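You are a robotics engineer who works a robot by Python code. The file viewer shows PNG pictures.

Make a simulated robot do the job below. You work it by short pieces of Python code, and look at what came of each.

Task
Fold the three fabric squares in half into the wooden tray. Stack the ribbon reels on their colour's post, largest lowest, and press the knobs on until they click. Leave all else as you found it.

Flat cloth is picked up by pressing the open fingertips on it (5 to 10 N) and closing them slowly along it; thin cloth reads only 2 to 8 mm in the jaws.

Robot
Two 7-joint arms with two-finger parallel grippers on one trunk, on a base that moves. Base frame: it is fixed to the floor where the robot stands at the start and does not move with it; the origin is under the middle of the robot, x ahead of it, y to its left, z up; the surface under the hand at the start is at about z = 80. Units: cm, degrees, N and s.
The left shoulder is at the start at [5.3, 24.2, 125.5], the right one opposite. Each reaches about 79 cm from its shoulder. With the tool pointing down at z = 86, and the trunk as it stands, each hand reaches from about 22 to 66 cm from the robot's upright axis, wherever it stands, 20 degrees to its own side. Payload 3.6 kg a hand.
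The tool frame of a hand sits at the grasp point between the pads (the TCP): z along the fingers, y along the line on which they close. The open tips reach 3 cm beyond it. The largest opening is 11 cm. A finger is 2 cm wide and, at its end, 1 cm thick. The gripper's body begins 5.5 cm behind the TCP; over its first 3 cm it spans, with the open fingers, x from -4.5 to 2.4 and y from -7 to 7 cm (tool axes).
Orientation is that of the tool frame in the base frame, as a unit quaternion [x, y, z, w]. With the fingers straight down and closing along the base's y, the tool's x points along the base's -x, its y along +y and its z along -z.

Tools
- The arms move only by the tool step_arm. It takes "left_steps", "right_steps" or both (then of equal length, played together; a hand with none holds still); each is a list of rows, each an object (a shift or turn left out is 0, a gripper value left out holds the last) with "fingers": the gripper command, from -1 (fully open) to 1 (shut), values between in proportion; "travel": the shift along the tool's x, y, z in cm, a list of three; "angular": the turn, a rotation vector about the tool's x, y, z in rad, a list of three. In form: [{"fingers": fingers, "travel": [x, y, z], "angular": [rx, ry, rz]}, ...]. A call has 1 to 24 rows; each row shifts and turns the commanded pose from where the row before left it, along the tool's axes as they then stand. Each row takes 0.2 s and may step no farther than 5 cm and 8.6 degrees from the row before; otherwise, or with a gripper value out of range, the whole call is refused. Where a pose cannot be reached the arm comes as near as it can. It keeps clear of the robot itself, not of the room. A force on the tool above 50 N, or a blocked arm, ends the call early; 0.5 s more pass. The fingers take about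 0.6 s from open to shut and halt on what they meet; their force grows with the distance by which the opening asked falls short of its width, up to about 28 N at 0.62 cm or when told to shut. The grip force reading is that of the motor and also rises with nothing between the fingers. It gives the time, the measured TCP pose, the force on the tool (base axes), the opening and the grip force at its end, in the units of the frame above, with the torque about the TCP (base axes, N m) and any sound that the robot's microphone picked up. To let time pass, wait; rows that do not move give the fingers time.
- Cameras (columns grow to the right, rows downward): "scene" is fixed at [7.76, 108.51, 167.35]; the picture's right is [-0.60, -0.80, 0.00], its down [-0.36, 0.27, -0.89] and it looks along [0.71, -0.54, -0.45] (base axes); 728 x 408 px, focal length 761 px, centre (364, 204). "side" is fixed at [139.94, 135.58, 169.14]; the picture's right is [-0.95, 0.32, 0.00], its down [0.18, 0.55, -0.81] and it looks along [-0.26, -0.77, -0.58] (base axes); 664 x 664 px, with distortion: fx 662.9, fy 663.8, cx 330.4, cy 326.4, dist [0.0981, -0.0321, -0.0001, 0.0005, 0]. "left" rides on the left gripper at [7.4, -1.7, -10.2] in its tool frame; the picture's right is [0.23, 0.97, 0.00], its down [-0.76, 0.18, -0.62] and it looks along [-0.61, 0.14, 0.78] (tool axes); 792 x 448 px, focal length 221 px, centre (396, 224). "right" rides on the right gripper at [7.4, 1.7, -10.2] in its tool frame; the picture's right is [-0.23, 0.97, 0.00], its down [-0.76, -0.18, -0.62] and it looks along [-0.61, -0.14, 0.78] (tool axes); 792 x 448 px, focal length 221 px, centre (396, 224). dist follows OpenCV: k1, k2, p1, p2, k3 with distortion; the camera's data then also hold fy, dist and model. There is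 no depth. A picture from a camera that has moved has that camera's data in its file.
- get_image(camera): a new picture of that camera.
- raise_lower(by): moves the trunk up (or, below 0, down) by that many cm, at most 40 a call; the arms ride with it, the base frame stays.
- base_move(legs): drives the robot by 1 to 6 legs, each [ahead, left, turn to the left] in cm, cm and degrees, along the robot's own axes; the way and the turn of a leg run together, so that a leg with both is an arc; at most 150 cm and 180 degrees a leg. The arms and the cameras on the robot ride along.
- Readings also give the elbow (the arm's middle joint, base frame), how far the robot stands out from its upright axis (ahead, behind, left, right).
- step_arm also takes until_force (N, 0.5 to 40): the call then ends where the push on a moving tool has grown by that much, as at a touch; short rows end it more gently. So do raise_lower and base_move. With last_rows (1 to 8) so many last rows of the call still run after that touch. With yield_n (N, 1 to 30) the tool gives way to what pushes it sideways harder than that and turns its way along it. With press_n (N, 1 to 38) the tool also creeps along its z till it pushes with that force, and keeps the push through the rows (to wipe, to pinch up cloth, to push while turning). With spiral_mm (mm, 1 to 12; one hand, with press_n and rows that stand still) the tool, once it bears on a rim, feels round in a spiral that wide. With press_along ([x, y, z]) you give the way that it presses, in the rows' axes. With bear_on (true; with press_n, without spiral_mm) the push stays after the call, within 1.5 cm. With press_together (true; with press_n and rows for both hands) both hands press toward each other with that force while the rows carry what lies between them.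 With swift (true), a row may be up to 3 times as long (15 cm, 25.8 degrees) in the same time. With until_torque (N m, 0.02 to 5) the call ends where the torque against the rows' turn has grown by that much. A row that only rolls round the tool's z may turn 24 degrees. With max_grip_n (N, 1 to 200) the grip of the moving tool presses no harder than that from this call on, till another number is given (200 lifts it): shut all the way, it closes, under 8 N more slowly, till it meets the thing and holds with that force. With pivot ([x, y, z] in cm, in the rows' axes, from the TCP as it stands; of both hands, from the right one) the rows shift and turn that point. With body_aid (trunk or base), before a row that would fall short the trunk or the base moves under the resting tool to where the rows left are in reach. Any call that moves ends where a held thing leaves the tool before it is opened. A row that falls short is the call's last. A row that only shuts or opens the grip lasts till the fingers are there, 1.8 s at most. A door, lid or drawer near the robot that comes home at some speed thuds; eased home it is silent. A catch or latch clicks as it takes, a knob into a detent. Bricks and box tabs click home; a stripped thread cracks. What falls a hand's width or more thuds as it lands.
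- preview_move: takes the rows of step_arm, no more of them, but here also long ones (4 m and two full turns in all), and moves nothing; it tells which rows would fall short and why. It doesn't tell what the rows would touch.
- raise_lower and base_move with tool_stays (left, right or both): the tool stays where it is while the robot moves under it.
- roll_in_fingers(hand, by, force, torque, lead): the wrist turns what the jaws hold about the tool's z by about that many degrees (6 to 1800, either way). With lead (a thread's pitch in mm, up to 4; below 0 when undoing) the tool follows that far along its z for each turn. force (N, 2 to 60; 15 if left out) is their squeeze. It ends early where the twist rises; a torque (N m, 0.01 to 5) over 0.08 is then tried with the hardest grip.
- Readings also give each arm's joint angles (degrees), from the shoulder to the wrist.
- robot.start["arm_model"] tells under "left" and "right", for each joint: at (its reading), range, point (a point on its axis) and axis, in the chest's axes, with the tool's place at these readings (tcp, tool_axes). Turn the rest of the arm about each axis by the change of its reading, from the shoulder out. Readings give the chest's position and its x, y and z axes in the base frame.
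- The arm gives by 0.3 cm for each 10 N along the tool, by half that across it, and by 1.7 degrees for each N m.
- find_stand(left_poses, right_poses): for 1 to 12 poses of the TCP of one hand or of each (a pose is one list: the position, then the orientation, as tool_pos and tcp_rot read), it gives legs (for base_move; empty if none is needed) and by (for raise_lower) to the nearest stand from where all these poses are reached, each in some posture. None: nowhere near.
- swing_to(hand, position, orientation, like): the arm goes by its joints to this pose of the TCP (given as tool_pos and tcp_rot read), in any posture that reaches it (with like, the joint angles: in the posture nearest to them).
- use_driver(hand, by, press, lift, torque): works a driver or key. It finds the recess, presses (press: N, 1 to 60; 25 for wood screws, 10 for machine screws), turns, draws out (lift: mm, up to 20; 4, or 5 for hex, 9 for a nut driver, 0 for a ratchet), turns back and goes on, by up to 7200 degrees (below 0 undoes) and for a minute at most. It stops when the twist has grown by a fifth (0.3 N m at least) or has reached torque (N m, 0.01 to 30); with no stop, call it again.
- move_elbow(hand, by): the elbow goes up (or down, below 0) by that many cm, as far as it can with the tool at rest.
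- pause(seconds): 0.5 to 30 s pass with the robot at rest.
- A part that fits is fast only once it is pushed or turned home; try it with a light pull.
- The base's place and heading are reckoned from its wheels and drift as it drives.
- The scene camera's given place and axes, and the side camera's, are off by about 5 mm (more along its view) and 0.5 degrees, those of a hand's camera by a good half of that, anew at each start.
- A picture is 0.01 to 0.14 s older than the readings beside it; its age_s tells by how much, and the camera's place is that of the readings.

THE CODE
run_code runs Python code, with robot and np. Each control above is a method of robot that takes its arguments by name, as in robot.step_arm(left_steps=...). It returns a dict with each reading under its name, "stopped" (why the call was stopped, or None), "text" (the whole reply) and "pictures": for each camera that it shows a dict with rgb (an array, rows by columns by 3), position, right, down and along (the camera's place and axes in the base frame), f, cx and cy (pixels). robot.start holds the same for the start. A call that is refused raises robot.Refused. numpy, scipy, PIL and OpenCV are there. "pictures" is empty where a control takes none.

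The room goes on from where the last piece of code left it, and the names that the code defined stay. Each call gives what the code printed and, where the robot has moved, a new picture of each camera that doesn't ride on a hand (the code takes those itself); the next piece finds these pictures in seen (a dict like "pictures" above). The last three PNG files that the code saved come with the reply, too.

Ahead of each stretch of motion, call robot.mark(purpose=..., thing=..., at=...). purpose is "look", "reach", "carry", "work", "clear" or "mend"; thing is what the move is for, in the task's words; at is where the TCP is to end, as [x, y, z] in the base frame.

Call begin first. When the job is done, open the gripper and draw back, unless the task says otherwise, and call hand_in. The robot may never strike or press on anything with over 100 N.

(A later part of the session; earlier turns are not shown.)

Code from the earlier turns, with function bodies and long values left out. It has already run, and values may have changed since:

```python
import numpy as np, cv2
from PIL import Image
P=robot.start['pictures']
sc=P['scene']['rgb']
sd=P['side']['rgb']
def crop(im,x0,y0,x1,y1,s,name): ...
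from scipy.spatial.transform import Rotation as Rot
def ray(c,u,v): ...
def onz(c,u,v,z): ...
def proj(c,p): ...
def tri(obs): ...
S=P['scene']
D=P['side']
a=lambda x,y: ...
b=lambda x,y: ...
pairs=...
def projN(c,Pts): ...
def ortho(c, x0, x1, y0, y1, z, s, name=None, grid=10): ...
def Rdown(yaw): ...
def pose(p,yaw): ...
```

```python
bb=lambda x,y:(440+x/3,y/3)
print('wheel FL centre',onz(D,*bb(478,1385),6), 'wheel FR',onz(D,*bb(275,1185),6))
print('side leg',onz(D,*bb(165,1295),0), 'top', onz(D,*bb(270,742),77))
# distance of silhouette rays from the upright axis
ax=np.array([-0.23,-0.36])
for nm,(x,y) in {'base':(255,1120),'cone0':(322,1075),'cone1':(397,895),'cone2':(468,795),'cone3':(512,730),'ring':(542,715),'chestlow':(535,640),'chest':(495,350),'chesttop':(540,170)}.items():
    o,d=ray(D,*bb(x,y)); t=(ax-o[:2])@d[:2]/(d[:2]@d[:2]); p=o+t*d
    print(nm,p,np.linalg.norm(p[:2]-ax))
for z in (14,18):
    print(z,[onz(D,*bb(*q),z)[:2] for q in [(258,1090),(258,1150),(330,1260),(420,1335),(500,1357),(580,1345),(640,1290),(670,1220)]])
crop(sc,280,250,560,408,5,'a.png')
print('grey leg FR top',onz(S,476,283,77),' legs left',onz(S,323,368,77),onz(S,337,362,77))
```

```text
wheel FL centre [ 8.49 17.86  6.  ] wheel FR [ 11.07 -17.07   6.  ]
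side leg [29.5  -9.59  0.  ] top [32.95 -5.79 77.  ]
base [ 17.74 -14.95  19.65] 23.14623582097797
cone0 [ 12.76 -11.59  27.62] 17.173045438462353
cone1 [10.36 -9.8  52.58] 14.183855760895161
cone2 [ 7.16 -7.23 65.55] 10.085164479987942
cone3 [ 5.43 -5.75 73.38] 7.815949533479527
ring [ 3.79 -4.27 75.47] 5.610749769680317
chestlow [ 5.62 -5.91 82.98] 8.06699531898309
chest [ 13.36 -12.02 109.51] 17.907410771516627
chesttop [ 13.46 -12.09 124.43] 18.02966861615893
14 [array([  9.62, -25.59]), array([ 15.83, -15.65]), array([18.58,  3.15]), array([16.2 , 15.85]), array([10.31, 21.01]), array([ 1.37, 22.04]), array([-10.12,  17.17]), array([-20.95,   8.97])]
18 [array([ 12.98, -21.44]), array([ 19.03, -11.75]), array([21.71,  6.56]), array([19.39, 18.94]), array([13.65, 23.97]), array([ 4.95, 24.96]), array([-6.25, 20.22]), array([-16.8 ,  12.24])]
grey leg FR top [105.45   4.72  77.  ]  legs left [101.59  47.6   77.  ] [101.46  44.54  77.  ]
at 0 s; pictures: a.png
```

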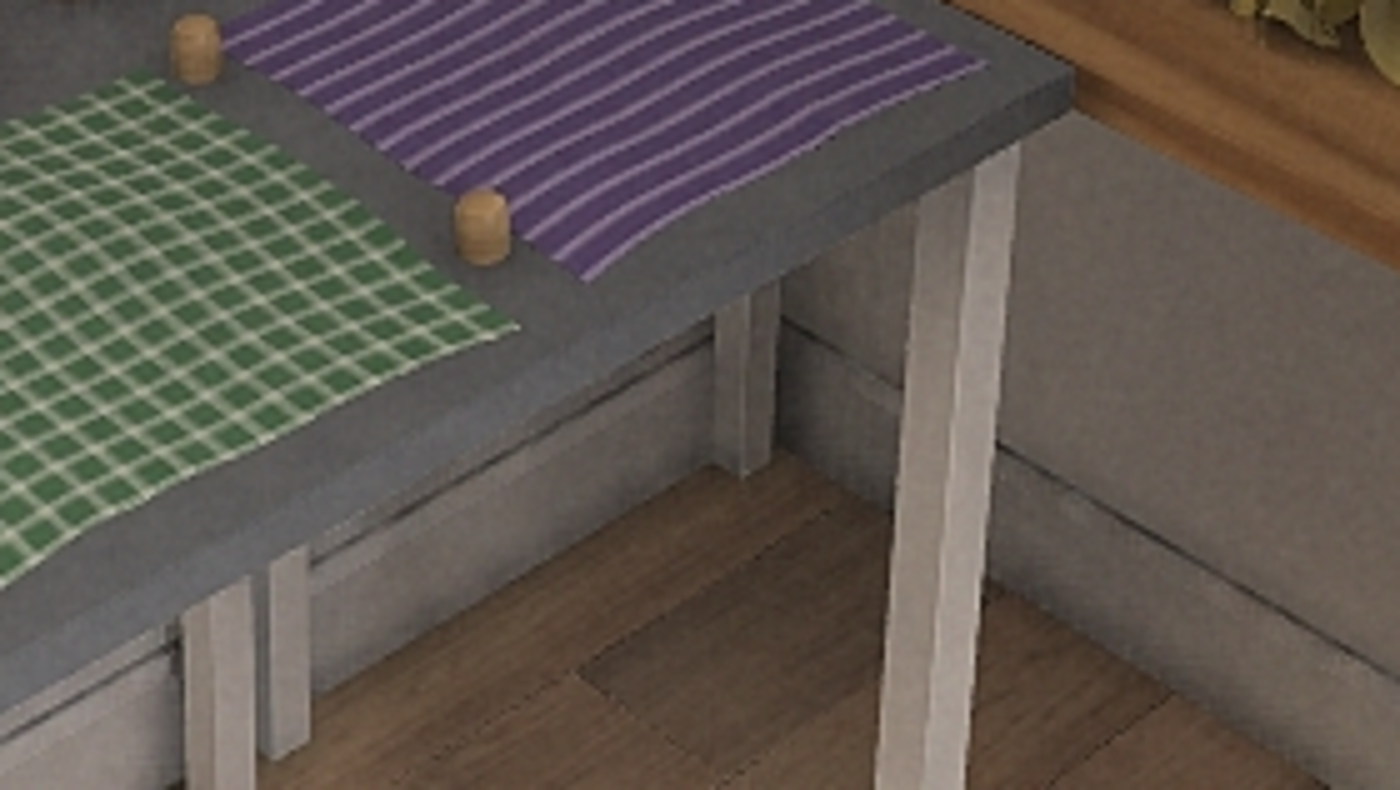

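```python
from scipy.optimize import least_squares
AM=robot.start['arm_model']
def fk(h,q,full=False):
    m=AM[h]; R=np.eye(3); t=np.zeros(3); pts=[]
    for i in range(7):
        p=np.array(m['point'][i]); w=np.array(m['axis'][i]); w=w/np.linalg.norm(w)
        pts.append(R@p+t)
        Ri=Rot.from_rotvec(w*np.radians(q[i]-m['at'][i])).as_matrix()
        t=t+R@(p-Ri@p); R=R@Ri
    T=np.array(m['tool_axes']).T
    pos=R@np.array(m['tcp'])+t
    return (pos,R@T,pts) if full else (pos,R@T)
TH=5.3
RM=Rot.from_euler('z',TH,degrees=True).as_matrix()   # room -> base
def W(u,v,z): return RM@np.array([u,v,z],float)
def U(p): return RM.T@np.array(p,float)
def chest(u,v,yaw,dz):
    Rz=Rot.from_euler('z',yaw,degrees=True).as_matrix()
    return np.array([u,v,0])+Rz@np.array([3.6,0.37,125.65+dz]), Rz@np.array(robot.start['chest axes']).T
def ik(h,p,R,ch,q0,elb=0.0,wq=0.002):
    c,Rc=ch; pl=Rc.T@(np.array(p)-c); Rl=Rc.T@R
    rg=np.array(AM[h]['range']); lo=rg[:,0]+2;hi=rg[:,1]-2
    q0=np.clip(q0,lo+.01,hi-.01)
    def f(q):
        a,B=fk(h,q)
        return np.r_[a-pl,30*Rot.from_matrix(B@Rl.T).as_rotvec(),wq*(q-q0)]
    s=least_squares(f,q0,bounds=(lo,hi))
    a,B,pts=fk(h,s.x,True)
    return s.x,np.linalg.norm(f(s.x)[:6]),[Rc@x+c for x in pts]
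def Rt(yaw,fwd=0,side=0):
    # tool down with yaw; then leaned so that fingers point ahead (fwd) / to the left (side), room axes
    return (Rot.from_euler('y',-fwd,degrees=True)*Rot.from_euler('x',side,degrees=True)*Rdown(yaw)).as_matrix()
q0={h:np.array(AM[h]['at']) for h in AM}
print(Rt(0,30,0)[:,2],Rt(0,0,30)[:,2])
rng=np.random.default_rng(0)
def sols(h,p,R,ch,n=14):
    out=[]
    for i in range(n):
        q=q0[h].copy()
        if i: q[4:]=rng.uniform(-150,150,3)
        s,e,pts=ik(h,p,R,ch,q)
        if e<0.1 and not any(np.abs(s-o[0]).max()<35 for o in out): out.append((s,pts[3]))
    return out
ch=chest(86,45,15,-5)
for h,v,ys in (('left',70,(90,-90)),('right',52,(-90,90))):
    for y in ys:
        for (u,z,f) in ((117,83,0),(148,96,50),(138,84,35)):
            print(h,y,u,[ (np.round(s).astype(int).tolist(),np.round(e).tolist()) for s,e in sols(h,[u,v,z],Rt(y,f),ch,8)])
```

```text
[ 0.5   0.   -0.87] [ 0.    0.5  -0.87]
left 90 117 [([64, 42, -90, 116, -150, 99, -59], [101.0, 94.0, 107.0]), ([100, 29, -135, 116, -122, 59, -30], [109.0, 90.0, 121.0]), ([27, 28, -43, 116, 162, 141, -107], [94.0, 86.0, 95.0])]
left 90 148 [([78, 23, -86, 79, -162, 59, -48], [110.0, 87.0, 112.0]), ([105, 14, -132, 79, -148, 37, -5], [113.0, 83.0, 124.0]), ([85, 23, -97, 79, 51, -54, 170], [111.0, 87.0, 115.0]), ([105, 15, -130, 79, 51, -37, -168], [113.0, 84.0, 124.0])]
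left 90 138 [([69, 29, -92, 89, -162, 64, -46], [107.0, 89.0, 108.0]), ([103, 11, -145, 89, 48, -35, -154], [114.0, 82.0, 122.0]), ([56, 27, -73, 89, 50, -73, 160], [104.0, 87.0, 103.0]), ([102, 12, -144, 89, -150, 35, 7], [114.0, 83.0, 122.0])]
left -90 117 [([86, 37, -116, 116, 90, -77, 1], [106.0, 93.0, 115.0]), ([51, 40, -74, 116, -162, 111, 109], [99.0, 92.0, 103.0]), ([91, 35, -123, 116, -130, 71, 142], [107.0, 92.0, 117.0])]
left -90 148 [([111, 8, -143, 79, -149, 30, -170], [114.0, 81.0, 127.0]), ([82, 23, -92, 79, -159, 56, 137], [111.0, 87.0, 113.0]), ([92, 21, -109, 79, 52, -49, -3], [112.0, 86.0, 118.0]), ([44, -4, -20, 79, 162, 79, 75], [107.0, 73.0, 98.0])]
left -90 138 [([103, 11, -145, 89, 48, -35, 26], [114.0, 82.0, 122.0]), ([69, 29, -92, 89, -162, 65, 134], [107.0, 89.0, 108.0]), ([30, 5, -26, 89, 162, 88, 76], [99.0, 75.0, 93.0]), ([63, 28, -83, 89, 52, -68, -15], [106.0, 88.0, 106.0])]
right -90 117 [([69, 16, -99, 110, -151, 101, -9], [125.0, 25.0, 106.0]), ([86, 11, -117, 110, 93, -79, -127], [128.0, 28.0, 114.0]), ([110, -9, -142, 110, -104, 40, 29], [125.0, 38.0, 126.0]), ([111, -11, -143, 110, 97, -37, -131], [124.0, 38.0, 126.0])]
right -90 148 [([100, 14, -119, 87, -162, 82, -4], [129.0, 27.0, 121.0]), ([43, 0, -36, 87, 17, -103, 170], [118.0, 30.0, 97.0])]
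right -90 138 [([86, 13, -118, 91, -162, 84, 0], [128.0, 27.0, 114.0]), ([54, 16, -75, 91, 162, 106, -40], [122.0, 24.0, 101.0]), ([100, 2, -139, 91, 71, -67, -123], [128.0, 32.0, 121.0])]
right 90 117 [([97, 4, -128, 110, -121, 63, -162], [128.0, 32.0, 119.0]), ([83, 12, -114, 110, 92, -83, 53], [128.0, 27.0, 113.0]), ([112, -13, -145, 110, 97, -35, 48], [124.0, 39.0, 127.0]), ([68, 17, -98, 110, -152, 102, 170], [125.0, 25.0, 106.0])]
right 90 148 [([114, 1, -144, 87, -142, 63, -161], [126.0, 33.0, 129.0]), ([80, 19, -92, 87, 55, -97, 32], [128.0, 24.0, 113.0]), ([115, 0, -145, 87, 72, -61, 53], [126.0, 33.0, 129.0])]
right 90 138 [([103, -1, -143, 91, -141, 62, -155], [127.0, 34.0, 122.0]), ([104, -3, -145, 91, 73, -60, 59], [127.0, 35.0, 123.0])]
at 0 s; pictures: none, as the robot has not moved
```

```python
cc=lambda x,y:(x/4,230+y/4)
c2=lambda x,y:(x/4,400+y/4)
print('tray NR top',U(tri([(S,*cc(773,217)),(D,*c2(972,344))])[0]),'NL top',U(tri([(S,*cc(193,467)),(D,*c2(1247,990))])[0]))
for nm,q,z in [('NR bot',(779,281),80),('NL bot',(203,533),80),('NR top',(773,217),84),('NL top',(193,467),84),('FR top',(598,86),84),('FL top',(41,300),84),('FR in floor',(605,147),80.6),
  ('pink FR',(763,338),80.2),('pink FL',(275,558),80.2),('pink NR',(1066,587),80.2),('green FL',(835,302),80.2),('green NL',(1120,552),80.2),('green NR',(1535,342),80.2),('green FR',(1232,138),80.2)]:
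    print(nm,U(onz(S,*cc(*q),z)))
for nm,q in [('pink FR',c2(1087,432)),('pink FL',c2(1338,961)),('pink NR',(403,463)),('pink NL',(486,574)),('g FL',b(1007,949)),('g NR',b(1403,355)),('g FR',b(826,497)),('g NL',(392,450)),
   ('pu NL',b(1355,304)),('pu NR',b(1148,15)),('pu FR',b(645,131)),('pu FL',b(787,457)),('tab NR',(295,296)),('tab NL',(509,584))]:
    print('side',nm,U(onz(D,*q,80.2)))
print('shelf',U([135,74.45,112]))
for k,(p,q) in pairs.items(): print(k,U(tri([(S,*p),(D,*q)])[0]),end='; ')
print()
def test(st,dz):
    ch=chest(*st,dz)
    for h,sg in (('left',1),('right',-1)):
        q=q0[h].copy(); q[6]+=90
        for nm,(u,v,z,f) in dict(pink=(119,63,83,0),pinkup=(119,63,98,20),far=(148.2,61,94,50),end=(139.5,61,85,35),green=(120,34,83,0),purple=(120,6.5,83,0),purpleup=(120,6.5,98,10)).items():
            q,e,pts=ik(h,[u,v+sg*10,z],Rt(90*sg,f,-10*sg),ch,q)
            print(h,nm,np.round(q).astype(int),round(e,2),'elbow',np.round(pts[3]),'wrist',np.round(pts[5]))
test((87,37,12),0)
```

```text
tray NR top [135.12  47.41  84.32] NL top [134.98  76.72  84.2 ]
NR bot [136.7   46.04  80.  ]
NL bot [136.52  75.76  80.  ]
NR top [136.43  46.09  84.  ]
NL top [135.9   75.71  84.  ]
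FR top [154.12  46.31  84.  ]
FL top [153.64  75.98  84.  ]
FR in floor [153.49  46.71  80.6 ]
pink FR [132.6   49.38  80.2 ]
pink FL [132.39  74.16  80.2 ]
pink NR [107.24  49.32  80.2 ]
green FL [132.91  45.08  80.2 ]
green NL [107.58  46.14  80.2 ]
green NR [106.83  21.42  80.2 ]
green FR [131.91  20.51  80.2 ]
side pink FR [131.41  51.43  80.2 ]
side pink FL [130.96  75.96  80.2 ]
side pink NR [106.62  51.5   80.2 ]
side pink NL [105.97  75.75  80.2 ]
side g FL [131.75  47.09  80.2 ]
side g NR [106.13  23.54  80.2 ]
side g FR [130.91  22.33  80.2 ]
side g NL [106.93  47.93  80.2 ]
side pu NL [106.59  19.56  80.2 ]
side pu NR [106.71  -5.12  80.2 ]
side pu FR [131.35  -5.36  80.2 ]
side pu FL [131.66  19.35  80.2 ]
side tab NR [104.37  -7.51  80.2 ]
side tab NL [103.82  78.43  80.2 ]
shelf [141.3   61.66 112.  ]
yL [151.18  -3.54  82.23]; yM [149.99   8.45  82.27]; yS [150.76  16.42  82.26]; bL [137.15   1.45  82.23]; bM [138.57  10.22  82.31]; bS [143.38   3.96  82.32]; rL [137.38  29.72  82.33]; rM [139.7   18.86  82.35]; rS [135.7   37.75  82.43]; postB [150.39  24.44  90.62]; postY [150.36  32.39  90.68]; k1 [143.74  -4.19  82.67]; k2 [129.34  19.8   82.76]; k3 [110.95  19.99  82.82]; g1 [105.98  22.6   80.39]; g2 [131.73  46.22  80.42]; p1 [106.44  18.57  80.41]; p2 [131.34  -6.1   80.62]; board1 [154.69  20.62  81.8 ]; board2 [146.23  20.65  81.91]; 
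left pink [  71   58 -104  103 -120   63  -72] 0.0 elbow [ 99.  90. 117.] wrist [119.  76. 102.]
left pinkup [  81   77  -96  130 -130   65  -64] 0.0 elbow [ 90.  93. 123.] wrist [113.  76. 116.]
left far [  71   37  -86   72 -135   30  -62] 0.0 elbow [108.  83. 115.] wrist [134.  74. 106.]
left end [  66   42  -92   79 -133   36  -62] 0.0 elbow [105.  85. 113.] wrist [129.  74. 100.]
left green [  68   16 -105  100 -140   76  -33] 0.0 elbow [113.  74. 111.] wrist [120.  47. 102.]
left purple [  49  -21  -90   66 -160   87  -40] 4.92 elbow [109.  53. 105.] wrist [118.  25. 102.]
left purpleup [  70  -21  -90   85 -155   99  -29] 4.44 elbow [115.  54. 114.] wrist [117.  25. 116.]
right pink [  75   -1 -113   87 -134   69    2] 0.0 elbow [125.  24. 114.] wrist [119.  50. 102.]
right pinkup [  98   -5 -111  110 -144   89   16] 0.0 elbow [126.  26. 126.] wrist [113.  50. 116.]
right far [  90   -1 -123   69 -161   63    7] 0.0 elbow [127.  24. 121.] wrist [134.  48. 106.]
right end [  82   -1 -123   72 -156   62    8] 0.0 elbow [126.  24. 117.] wrist [129.  48. 100.]
right green [  89   45 -138  124 -147   50    6] 0.0 elbow [124.  -1. 121.] wrist [120.  21. 102.]
right purple [  88   94 -133  110 -110   44  -75] 0.0 elbow [103. -16. 124.] wrist [120.  -7. 102.]
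right purpleup [  85  118 -104  131 -114   66  -86] 0.0 elbow [ 91. -16. 127.] wrist [117.  -7. 116.]
at 0 s; pictures: none, as the robot has not moved
```

```python
from scipy.spatial.transform import Slerp
ST=dict(robot.start)
def upd(r):
    for k,v in r.items():
        if k!='pictures': ST[k]=v
    return r
def cur(h):   # pose in room axes
    return RM.T@np.array(ST[h+'_tool_pos'],float), RM.T@Rot.from_quat(ST[h+'_tcp_rot']).as_matrix()
def fcmd(w): return float(np.clip(1-2*w/11.0,-1,1))
def torows(p,R,seq):
    rows=[]
    for (p1,R1,f) in seq:
        row={'travel':[float(x) for x in R.T@(np.array(p1)-p)],'angular':[float(x) for x in Rot.from_matrix(R.T@R1).as_rotvec()]}
        if f is not None: row['fingers']=float(f)
        rows.append(row); p,R=np.array(p1,float),R1
    return rows
def short(r,hs=('left','right')):
    print('t',r['clock'],'stopped:',r['stopped'])
    for h in hs:
        p,R=cur(h)
        print(' ',h,'uvz',p,'z',R[:,2],'F',r[h+'_ft_force'],'w',r[h+'_gripper_width'],'g',r[h+'_finger_force'],'q',np.round(r[h+'_joint angles']).astype(int).tolist(),'el',np.round(U(r[h+'_elbow'])))
    known=('clock','left_','right_','trunk','robot x','stands','chest')
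    for l in r['text'].split('\n'):
        if not l.startswith(known): print('  >',l)
def rel(st,p,R):
    # a room pose seen from stand st, re-expressed for the present stand
    x,y,hd=ST['robot x, y, heading']; o=U([x,y,0]); Q=Rot.from_euler('z',hd-TH-st[2],degrees=True).as_matrix()
    return o+Q@(np.array(p,float)-[st[0],st[1],0]), Q@R
def cl(u,v,z,f,h,half=9.8,lean=10):
    sg=1 if h=='left' else -1
    R=Rt(90*sg,f,-lean*sg); return np.array([u,v+sg*half,z])-3*R[:,2],R   # given: fingertips
def prev(st,keys):
    kw={}
    for h in ('left','right'):
        kw[h+'_steps']=torows(*cur(h),[(*rel(st,*cl(*k,h)),None) for k in keys])
    r=robot.preview_move(**kw); print(r['text'][:900])
Bst=(80,25,-5.4);Ast=(84,46,10)
prev(Bst,[(119,6.7,88,0),(119,6.7,80.2,0),(119,5,90,0),(117,10,98,10)])
prev(Ast,[(119,34,88,0),(119,34,80.2,0),(119,36,96,10),(130,58,97,40),(140,61,96,50),(150.5,61,92,50),(141,61,82.5,35),(135,61,92,25),(119,63,86,0),(119,63,80.2,0)])
def test2(st,dz,keys):
    ch=chest(*st,dz)
    for h in ('left','right'):
        q=q0[h].copy(); q[6]+=90
        for k in keys:
            q,e,pts=ik(h,*cl(*k,h),ch,q)
            print(h,k,np.round(q).astype(int),round(e,2),'elbow',np.round(pts[3]),'wrist',np.round(pts[5]))
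test2(Bst,0,[(119,6.7,80.2,0),(117,10,98,10)])
test2(Ast,0,[(119,34,80.2,0),(119,36,96,10),(150.5,61,92,50),(141,61,82.5,35),(119,63,80.2,0),(119,63,96,10)])
```

```text
every row is in reach
left hand would fall short: row 5 (row 5: joint 5 at its end (1 is at the shoulder); short by 9.3 cm and 10.0 degrees; another posture of the arm reaches the last pose; with body_aid the robot looks for a place from which the rows are in reach)
right hand would fall short: row 3, 4 (row 3: joint 4 at its end (1 is at the shoulder); short by 1.9 cm and 1.0 degrees; another posture of the arm reaches the last pose; with body_aid the robot looks for a place from which the rows are in reach)
left (119, 6.7, 80.2, 0) [  66    8  -98   84 -140   78  -25] 0.0 elbow [115.  48. 110.] wrist [119.  20. 102.]
left (117, 10, 98, 10) [  87   16  -94  117 -142   98  -13] 0.0 elbow [119.  52. 121.] wrist [113.  24. 119.]
right (119, 6.7, 80.2, 0) [  85   48 -122   99 -111   53  -57] 0.0 elbow [103. -23. 120.] wrist [119.  -7. 102.]
right (117, 10, 98, 10) [ 107   61 -117  130 -121   71  -46] 0.0 elbow [ 98. -27. 128.] wrist [113.  -4. 119.]
left (119, 34, 80.2, 0) [  66    3 -102   87 -140   80  -32] 0.0 elbow [112.  75. 110.] wrist [119.  48. 102.]
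left (119, 36, 96, 10) [  84    9  -95  113 -142   94  -23] 0.0 elbow [115.  79. 119.] wrist [115.  50. 117.]
left (150.5, 61, 92, 50) [  76   28  -94   70 -148   32  -42] 0.0 elbow [110.  88. 116.] wrist [134.  75. 106.]
left (141, 61, 82.5, 35) [  71   32 -100   78 -143   38  -43] 0.0 elbow [108.  89. 114.] wrist [129.  75. 100.]
left (119, 63, 80.2, 0) [  76   47 -110  104 -123   62  -55] 0.0 elbow [103.  95. 117.] wrist [119.  77. 102.]
left (119, 63, 96, 10) [  93   60 -105  128 -126   75  -51] 0.0 elbow [ 99.  99. 124.] wrist [115.  77. 117.]
right (119, 34, 80.2, 0) [  83   65 -128  121 -136   50  -25] 0.0 elbow [113.  -1. 121.] wrist [119.  20. 102.]
right (119, 36, 96, 10) [  98   77 -115  142 -135   76  -33] 1.73 elbow [108.  -4. 125.] wrist [117.  22. 117.]
right (150.5, 61, 92, 50) [  96    8 -131   76 -162   53   15] 0.0 elbow [125.  27. 124.] wrist [134.  47. 106.]
right (141, 61, 82.5, 35) [  89    8 -132   81 -156   53   16] 0.0 elbow [124.  27. 120.] wrist [129.  47. 100.]
right (119, 63, 80.2, 0) [  85    9 -124   99 -128   56    7] 0.0 elbow [124.  26. 118.] wrist [119.  49. 102.]
right (119, 63, 96, 10) [ 107   12 -117  121 -128   71   14] 0.0 elbow [125.  25. 130.] wrist [115.  49. 117.]
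at 0 s; pictures: scene, side
```

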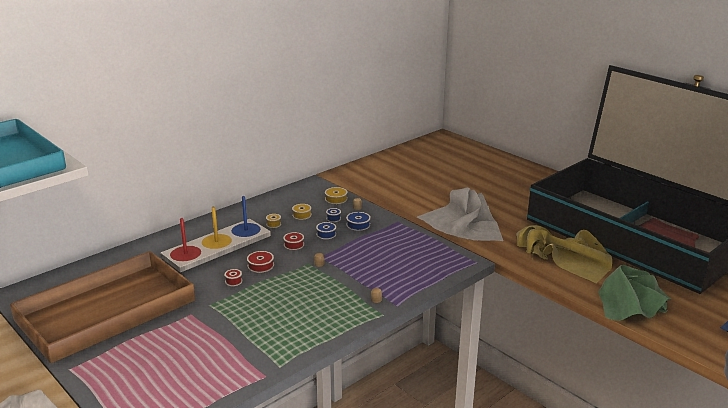

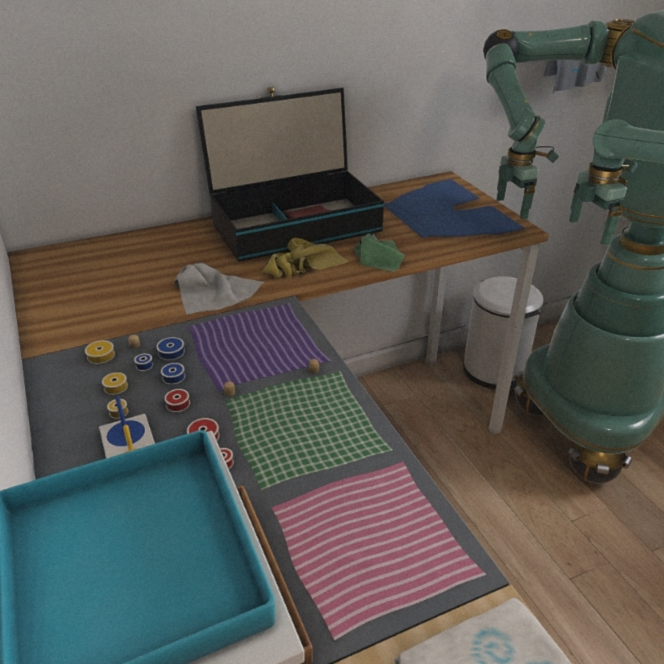

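```python
keys=[(119,34,88,0),(119,34,80.2,0),(119,36,96,10),(130,58,97,35),(140,61,96,47),(150.5,61,92,47),(141,61,82.5,35),(135,61,92,25),(119,63,86,0),(119,63,80.2,0),(119,63,96,10),(138,61,97,45),(150.5,61,93,47)]
for st in [(80,52,0),(80,55,0),(80,55,5),(78,58,0),(82,50,5)]:
    print(st); prev(st,keys)
test2((80,54,0),0,keys)
```

```text
(80, 52, 0)
left hand would fall short: row 5 (row 5: joint 5 at its end (1 is at the shoulder); short by 2.1 cm and 3.0 degrees; another posture of the arm reaches the last pose; with body_aid the robot looks for a place from which the rows are in reach)
(80, 55, 0)
left hand would fall short: row 5 (row 5: joint 5 at its end (1 is at the shoulder); short by 2.9 cm and 4.0 degrees; another posture of the arm reaches the last pose; with body_aid the robot looks for a place from which the rows are in reach)
(80, 55, 5)
right hand would fall short: row 5 (row 5: joint 3, 5 at its end (1 is at the shoulder); short by 1.1 cm and 1.0 degrees; another posture of the arm reaches the last pose; with body_aid the robot looks for a place from which the rows are in reach)
(78, 58, 0)
every row is in reach
(82, 50, 5)
left hand would fall short: row 5 (row 5: joint 5 at its end (1 is at the shoulder); short by 0.5 cm and 1.0 degrees; another posture of the arm reaches the last pose; with body_aid the robot looks for a place from which the rows are in reach)
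left (119, 34, 88, 0) [  75    0  -96   85 -134   86  -28] 0.0 elbow [115.  76. 114.] wrist [119.  48. 110.]
left (119, 34, 80.2, 0) [  67   -2  -99   74 -137   78  -31] 0.0 elbow [113.  75. 110.] wrist [119.  48. 102.]
left (119, 36, 96, 10) [  85    5  -95  102 -141   93  -19] 0.0 elbow [116.  78. 120.] wrist [115.  50. 117.]
left (130, 58, 97, 35) [  85   45 -100  121 -162   76  -25] 0.0 elbow [109.  99. 121.] wrist [118.  72. 115.]
left (140, 61, 96, 47) [  96   40 -118  103 -162   51  -10] 1.07 elbow [111.  97. 125.] wrist [125.  75. 111.]
left (150.5, 61, 92, 47) [  89   26 -116   69 -147   31  -17] 0.0 elbow [114.  90. 121.] wrist [135.  75. 107.]
left (141, 61, 82.5, 35) [  82   29 -119   79 -150   36  -13] 0.0 elbow [113.  92. 118.] wrist [129.  75. 100.]
left (135, 61, 92, 25) [  99   38 -122  101 -131   49  -26] 0.0 elbow [112.  96. 126.] wrist [126.  75. 112.]
left (119, 63, 86, 0) [  96   44 -127  113 -116   55  -33] 0.0 elbow [110.  99. 124.] wrist [119.  77. 108.]
left (119, 63, 80.2, 0) [  88   41 -127  105 -119   49  -32] 0.0 elbow [110.  97. 120.] wrist [119.  77. 102.]
left (119, 63, 96, 10) [ 110   52 -124  130 -125   64  -27] 0.0 elbow [106. 102. 129.] wrist [115.  77. 117.]
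left (138, 61, 97, 45) [ 100   41 -121  108 -162   53   -8] 0.56 elbow [111.  97. 126.] wrist [123.  75. 113.]
left (150.5, 61, 93, 47) [  91   26 -119   71 -146   31  -15] 0.0 elbow [115.  90. 122.] wrist [135.  75. 108.]
right (119, 34, 88, 0) [  97   65 -123  112 -111   62  -60] 0.0 elbow [101.   3. 124.] wrist [119.  20. 110.]
right (119, 34, 80.2, 0) [  85   58 -123  103 -112   51  -57] 0.0 elbow [103.   5. 121.] wrist [119.  20. 102.]
right (119, 36, 96, 10) [ 104   72 -117  128 -122   70  -53] 0.0 elbow [ 97.   1. 126.] wrist [115.  22. 117.]
right (130, 58, 97, 35) [  91   30 -106  116 -161   79  -15] 0.0 elbow [114.  17. 123.] wrist [118.  44. 115.]
right (140, 61, 96, 47) [ 104   12 -130   95 -162   56   12] 0.01 elbow [116.  26. 128.] wrist [124.  47. 111.]
right (150.5, 61, 92, 47) [  92    4 -128   58 -142   34   -4] 0.0 elbow [117.  31. 122.] wrist [135.  47. 107.]
right (141, 61, 82.5, 35) [  87    6 -130   69 -144   38    1] 0.0 elbow [116.  29. 119.] wrist [129.  47. 100.]
right (135, 61, 92, 25) [ 103   13 -128   92 -126   48   -9] 0.0 elbow [116.  26. 128.] wrist [126.  47. 112.]
right (119, 63, 86, 0) [  96   12 -126  102 -111   53  -13] 0.0 elbow [117.  26. 124.] wrist [119.  49. 108.]
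right (119, 63, 80.2, 0) [  89   10 -128   94 -114   49  -12] 0.0 elbow [116.  27. 120.] wrist [119.  49. 102.]
right (119, 63, 96, 10) [ 110   15 -121  117 -119   60   -1] 0.0 elbow [116.  24. 132.] wrist [115.  49. 117.]
right (138, 61, 97, 45) [ 105   15 -127  100 -160   60    8] 0.0 elbow [116.  24. 129.] wrist [123.  47. 112.]
right (150.5, 61, 93, 47) [  92    5 -124   60 -142   37   -8] 0.0 elbow [117.  30. 122.] wrist [135.  47. 108.]
at 0 s; pictures: scene, side
```

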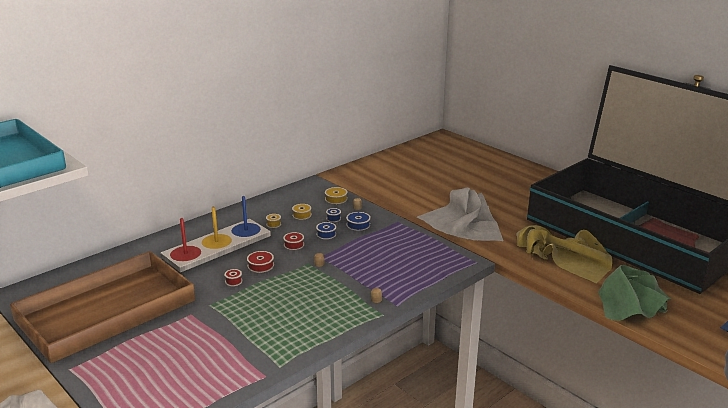

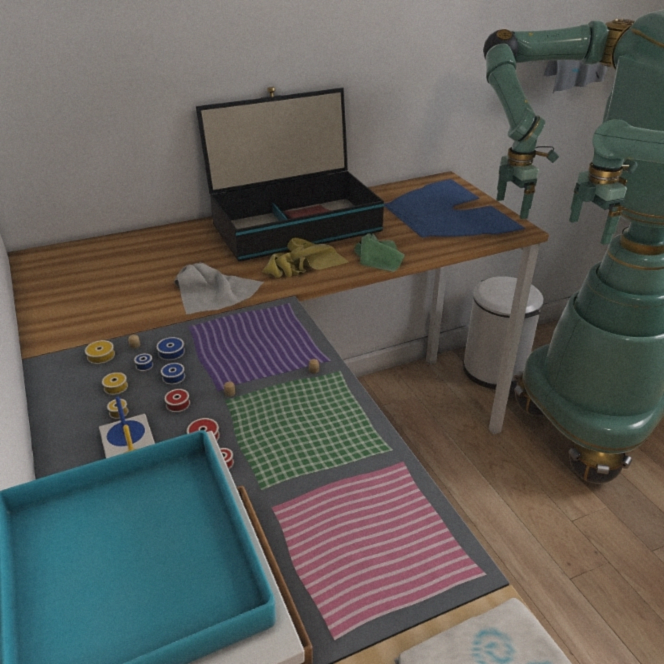

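```python
robot.mark(purpose='reach',thing='purple fabric square',at=[117.5,24.5,93])
r=upd(robot.base_move(legs=[[7,29,0],[70.5,3.8,0]]))
short(r); print(r['robot x, y, heading'],r['chest position'],r['stands out'])
def pic(h):
    r=robot.get_image(camera=h); c=dict(r['pictures'][h])
    for k in ('position','right','down','along'): c[k]=RM.T@np.array(c[k],float)
    return c
def room(c):
    c=dict(c)
    for k in ('position','right','down','along'): c[k]=RM.T@np.array(c[k],float)
    return c
def show(c,name,s=2): Image.fromarray(c['rgb']).resize((c['rgb'].shape[1]*s,c['rgb'].shape[0]*s),Image.BICUBIC).save(name)
L1=pic('left');R1=pic('right'); show(L1,'a.png');show(R1,'b.png')
```

```text
t 10.6 stopped: None
  left uvz [119.34  38.44  98.51] z [-0.01 -0.01 -1.  ] F [0.3, -0.5, -0.2] w 11.0 g 0.1 q [90, 49, -101, 125, -130, 96, -131] el [114.  66. 123.]
  right uvz [119.67  11.93  93.14] z [-0.01  0.   -1.  ] F [-0.1, 0.0, 0.0] w 11.0 g 0.1 q [97, 22, -117, 106, -117, 76, -116] el [112. -13. 125.]
[78.27, 32.02, -1.4] [81.45, 31.64, 125.68] [46.0, 32.0, 53.0, 40.0]
at 11 s; pictures: scene, side, a.png, b.png
```

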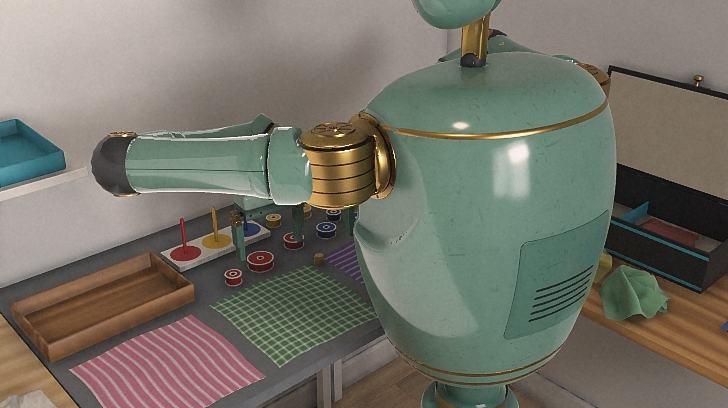

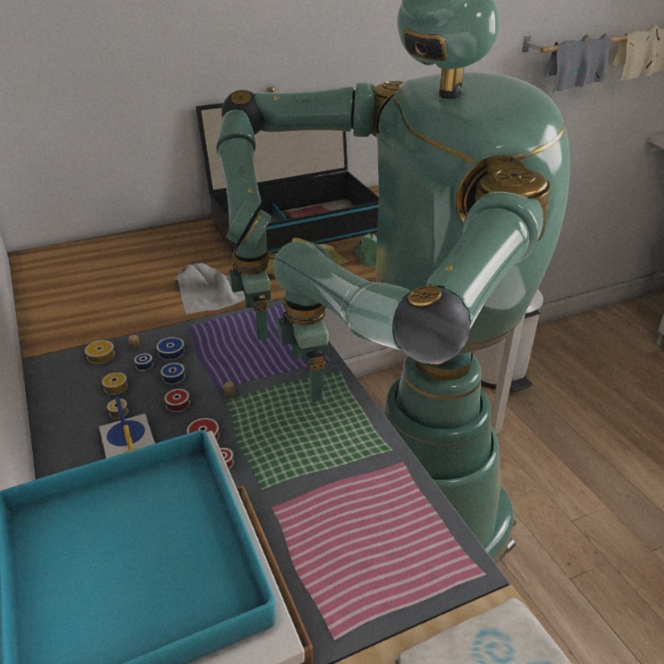

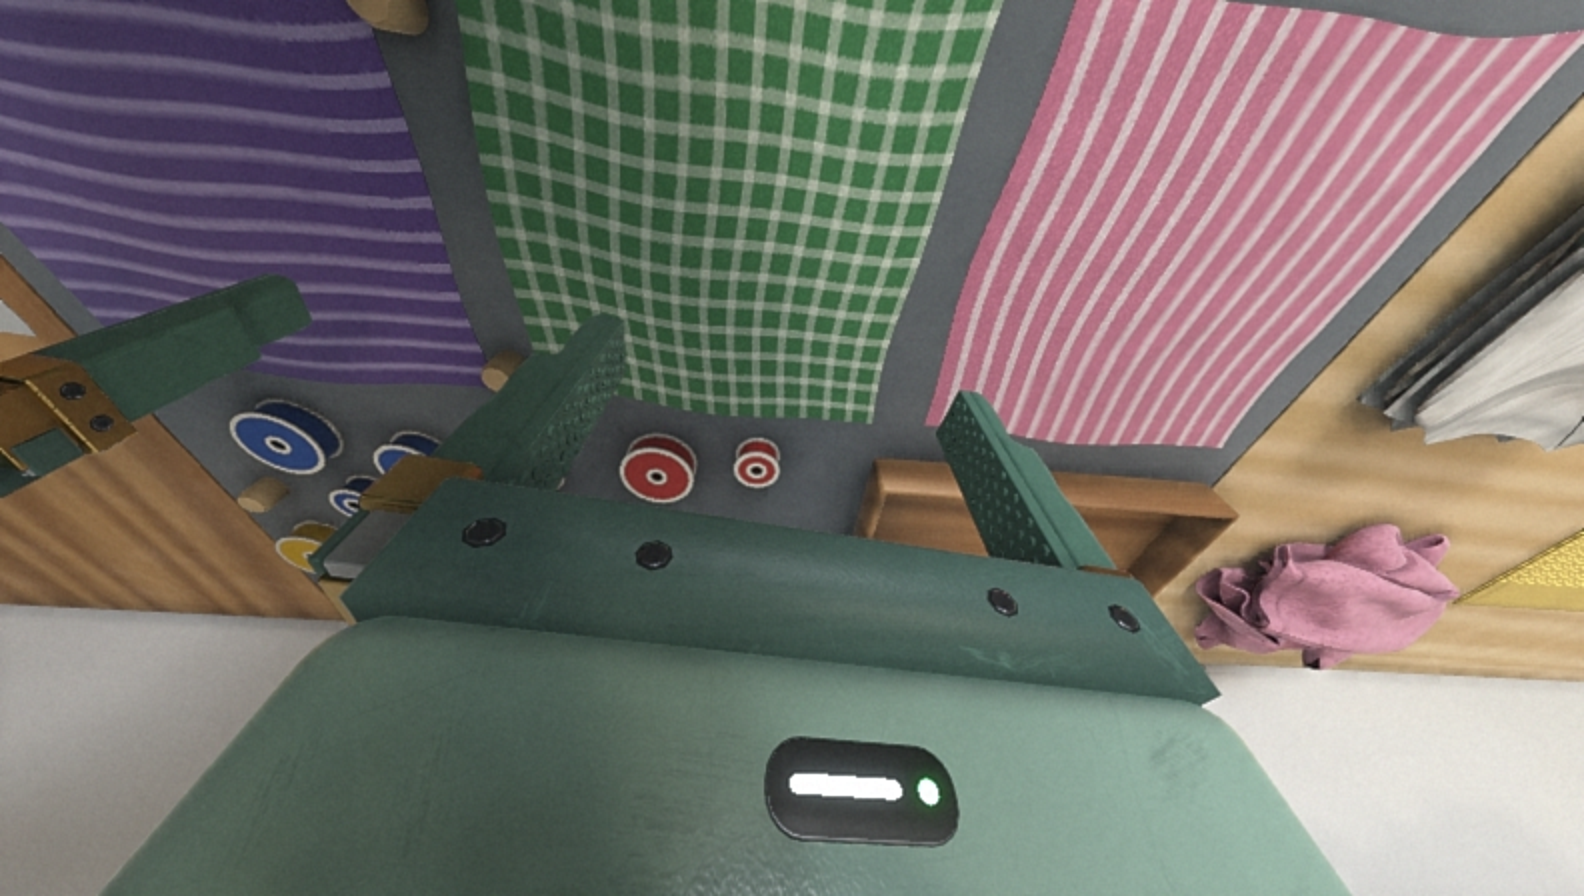

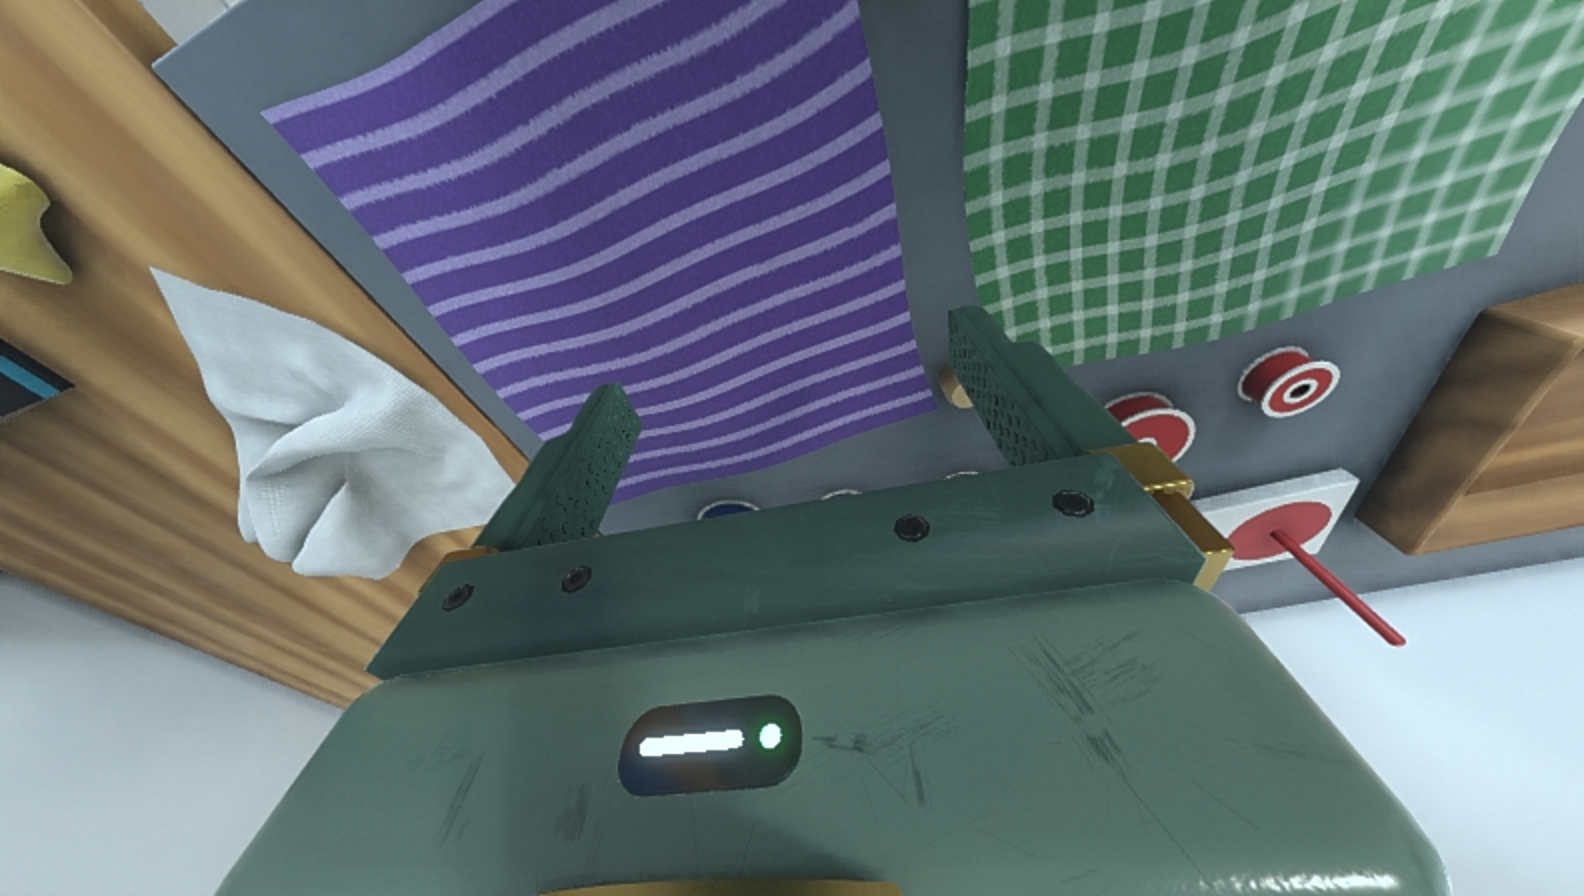

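```python
ortho(L1,100,160,-15,85,80.2,15,'a.png',5);ortho(R1,100,160,-15,85,80.2,15,'b.png',5)
h2=lambda x,y:(x/2-.25,y/2-.25)
for nm,l,rr in [('rS',(757,470),(1303,389)),('gFL',(873,423),(1497,254)),('pu FL',(491,388),(938,409)),('trayNR bot',(877,461),(1483,309))]:
    print(nm,tri([(L1,*h2(*l)),(R1,*h2(*rr))]))
print('pu NR',onz(R1,*h2(260,112),80.2),'pu FL',onz(R1,*h2(938,409),80.2),'table NR',onz(R1,*h2(153,65),80))
```

```text
rS (array([135.01,  37.35,  81.78]), [0.41458065857639026, 0.4145806585763911])
gFL (array([130.95,  46.16,  79.66]), [0.3100902492808454, 0.31009024928081225])
pu FL (array([130.21,  17.7 ,  80.77]), [0.5439072906738197, 0.5439072906738269])
trayNR bot (array([134.65,  47.4 ,  79.56]), [0.46244242278934344, 0.46244242278931014])
pu NR [105.3   -6.77  80.2 ] pu FL [129.96  17.77  80.2 ] table NR [102.73  -9.43  80.  ]
at 11 s; pictures: a.png, b.png
```

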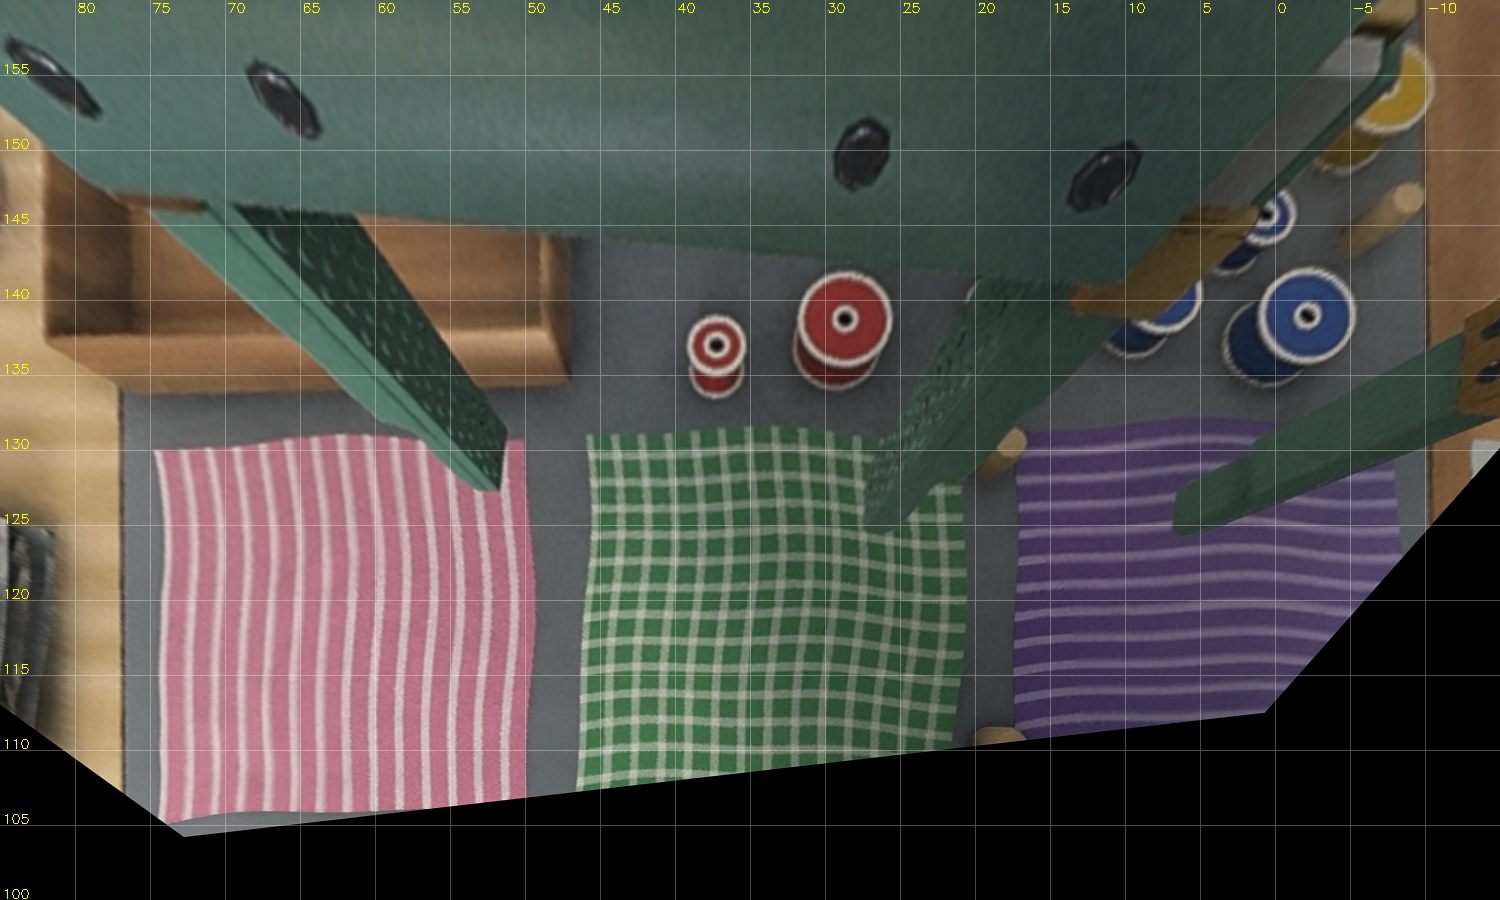

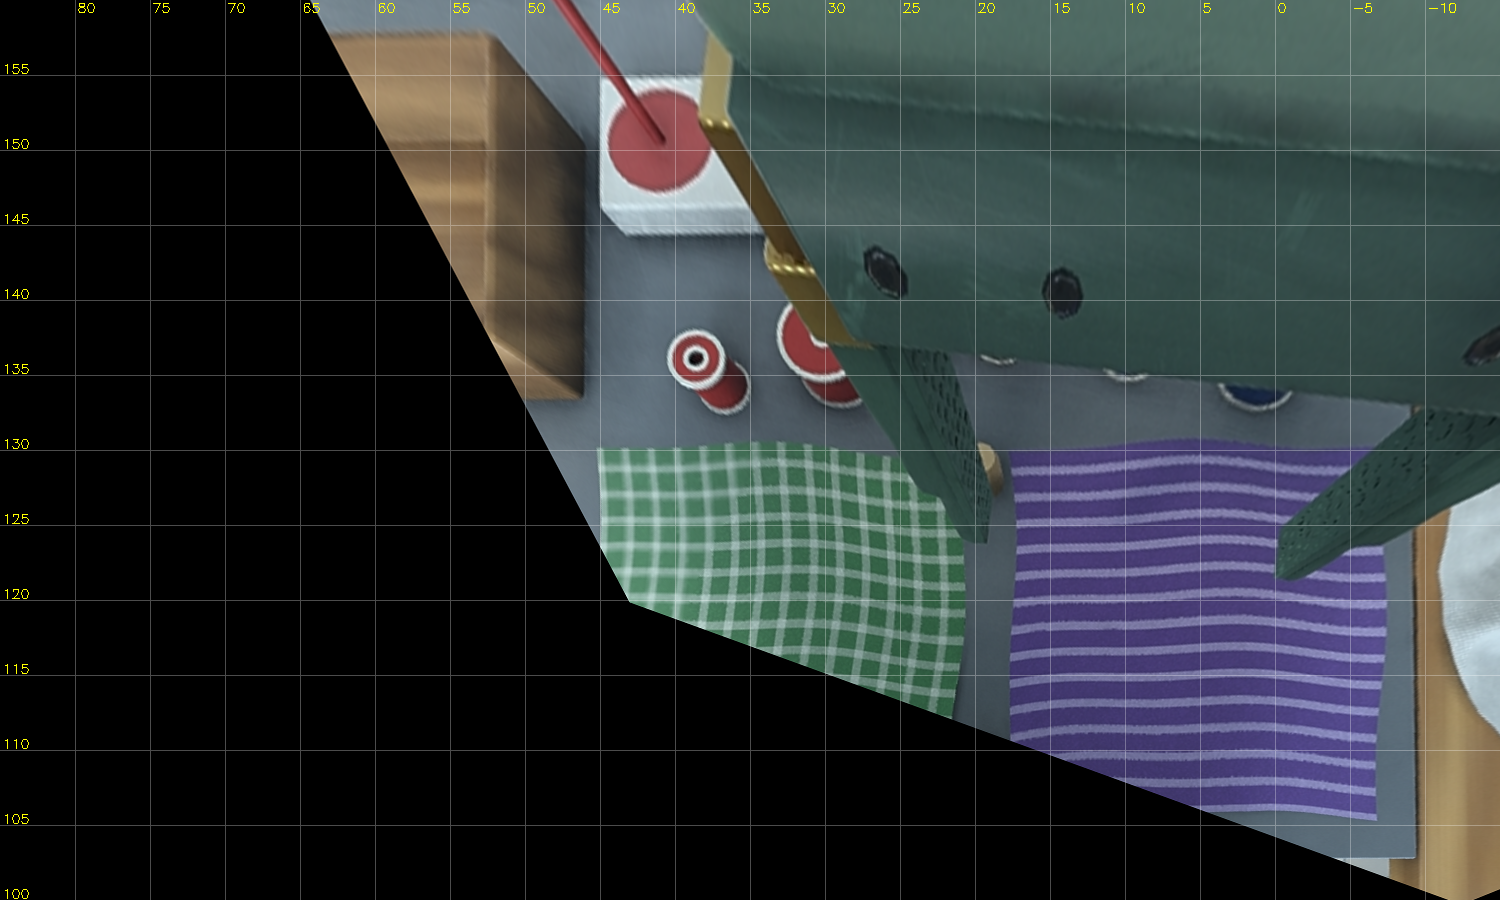

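```python
from scipy.interpolate import PchipInterpolator
def plan(wp,vmax=3.2,wmax=8.0,fing=None,ease=True,nmin=2,start=None):
    """wp: {hand:[(p,R),...]} same count per hand. Returns {hand: [(p,R,f)]} on a smooth path."""
    hs=list(wp); n=len(wp[hs[0]])
    K={h:[start[h] if start else cur(h)]+list(wp[h]) for h in hs}
    d=np.array([max(max(np.linalg.norm(np.array(K[h][i+1][0])-K[h][i][0])/vmax,
          np.degrees(Rot.from_matrix(K[h][i][1].T@K[h][i+1][1]).magnitude())/wmax) for h in hs)+1e-3 for i in range(n)])
    s=np.r_[0,np.cumsum(d)]
    F={}
    for h in hs:
        R0=K[h][len(K[h])//2][1]
        X=np.array([np.r_[p,Rot.from_matrix(R@R0.T).as_rotvec()] for p,R in K[h]])
        if n==1: F[h]=(lambda t,X=X:X[0]+np.outer(np.atleast_1d(t)/s[-1],X[1]-X[0]),R0)
        else:
            from scipy.interpolate import CubicHermiteSpline
            pc=PchipInterpolator(s,X); dd=pc.derivative()(s); dd[0]=(X[1]-X[0])/d[0]; dd[-1]=(X[-1]-X[-2])/d[-1]
            F[h]=(CubicHermiteSpline(s,X,dd),R0)
    tt=np.linspace(0,s[-1],400); cost=np.zeros(399)
    for h in hs:
        X=F[h][0](tt); cost=np.maximum(cost,np.maximum(np.linalg.norm(np.diff(X[:,:3],axis=0),axis=1)/vmax,np.degrees(np.linalg.norm(np.diff(X[:,3:],axis=0),axis=1))/wmax))
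    C=np.r_[0,np.cumsum(cost+1e-9)]
    N=max(nmin,int(np.ceil(C[-1]+(1.0 if ease else 0))))
    w=np.ones(N)
    if ease and N>2: w[0]=w[-1]=.5
    t=np.interp(np.cumsum(w)/w.sum()*C[-1],C,tt)
    out={}
    for h in hs:
        X=F[h][0](t); out[h]=[]
        for i,x in enumerate(X):
            f=None
            if fing and h in fing:
                f=fing[h]((i+1)/N) if callable(fing[h]) else fing[h]
            out[h].append((x[:3],Rot.from_rotvec(x[3:]).as_matrix()@F[h][1],f))
    return out
def run(seq,check=True,**kw):
    rows={h:torows(*cur(h),seq[h]) for h in seq}; N=len(next(iter(rows.values())))
    if check and N<=24:
        t=robot.preview_move(**{h+'_steps':rows[h] for h in rows})['text']
        if not t.startswith('every row'): print('PREVIEW',t); return None
    for i in range(0,N,24):
        r=upd(robot.step_arm(**{h+'_steps':rows[h][i:i+24] for h in rows},**kw))
        if r['stopped']: break
    return r
def ramp(w0,w1,a=0.0,b=1.0): return lambda s: fcmd(w0+(w1-w0)*np.clip((s-a)/(b-a),0,1))
def tipp(h,u,v,z,f=0,lean=10):
    sg=1 if h=='left' else -1
    R=Rt(90*sg,f,-lean*sg); return np.array([u,v,z])-3*R[:,2],R
robot.mark(purpose='reach',thing='purple fabric square',at=W(118.3,-4.7,83).tolist())
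seq=plan({'left':[tipp('left',118.6,15.0,85)],'right':[tipp('right',118.0,-4.7,85)]},fing={h:ramp(11,4.6,0,.7) for h in('left','right')})
print(len(seq['left']))
r=run(seq); short(r)
L2=pic('left');R2=pic('right'); show(L2,'a.png');show(R2,'b.png')
A1=ortho(L2,100,140,-12,30,80.2,18,None,5);A2=ortho(R2,100,140,-12,30,80.2,18,None,5)
Image.fromarray(np.hstack([A1,A2])).save('c.png')
```

```text
14
t 14.0 stopped: None
  left uvz [118.62  15.51  87.99] z [-0.01 -0.18 -0.98] F [0.3, -0.4, -0.2] w 4.61 g 0.1 q [66, 11, -90, 93, -146, 91, -27] el [116.  47. 110.]
  right uvz [118.11  -5.27  87.92] z [-0.    0.17 -0.99] F [0.0, 0.1, 0.2] w 4.61 g 0.1 q [82, 55, -109, 107, -118, 67, -62] el [100. -26. 120.]
  > left joints allow a turn about the tool's z of: [170.0, -210.0]
  > right joints allow a turn about the tool's z of: [270.0, -120.0]
at 14 s; pictures: scene, side, a.png, b.png, c.png
```

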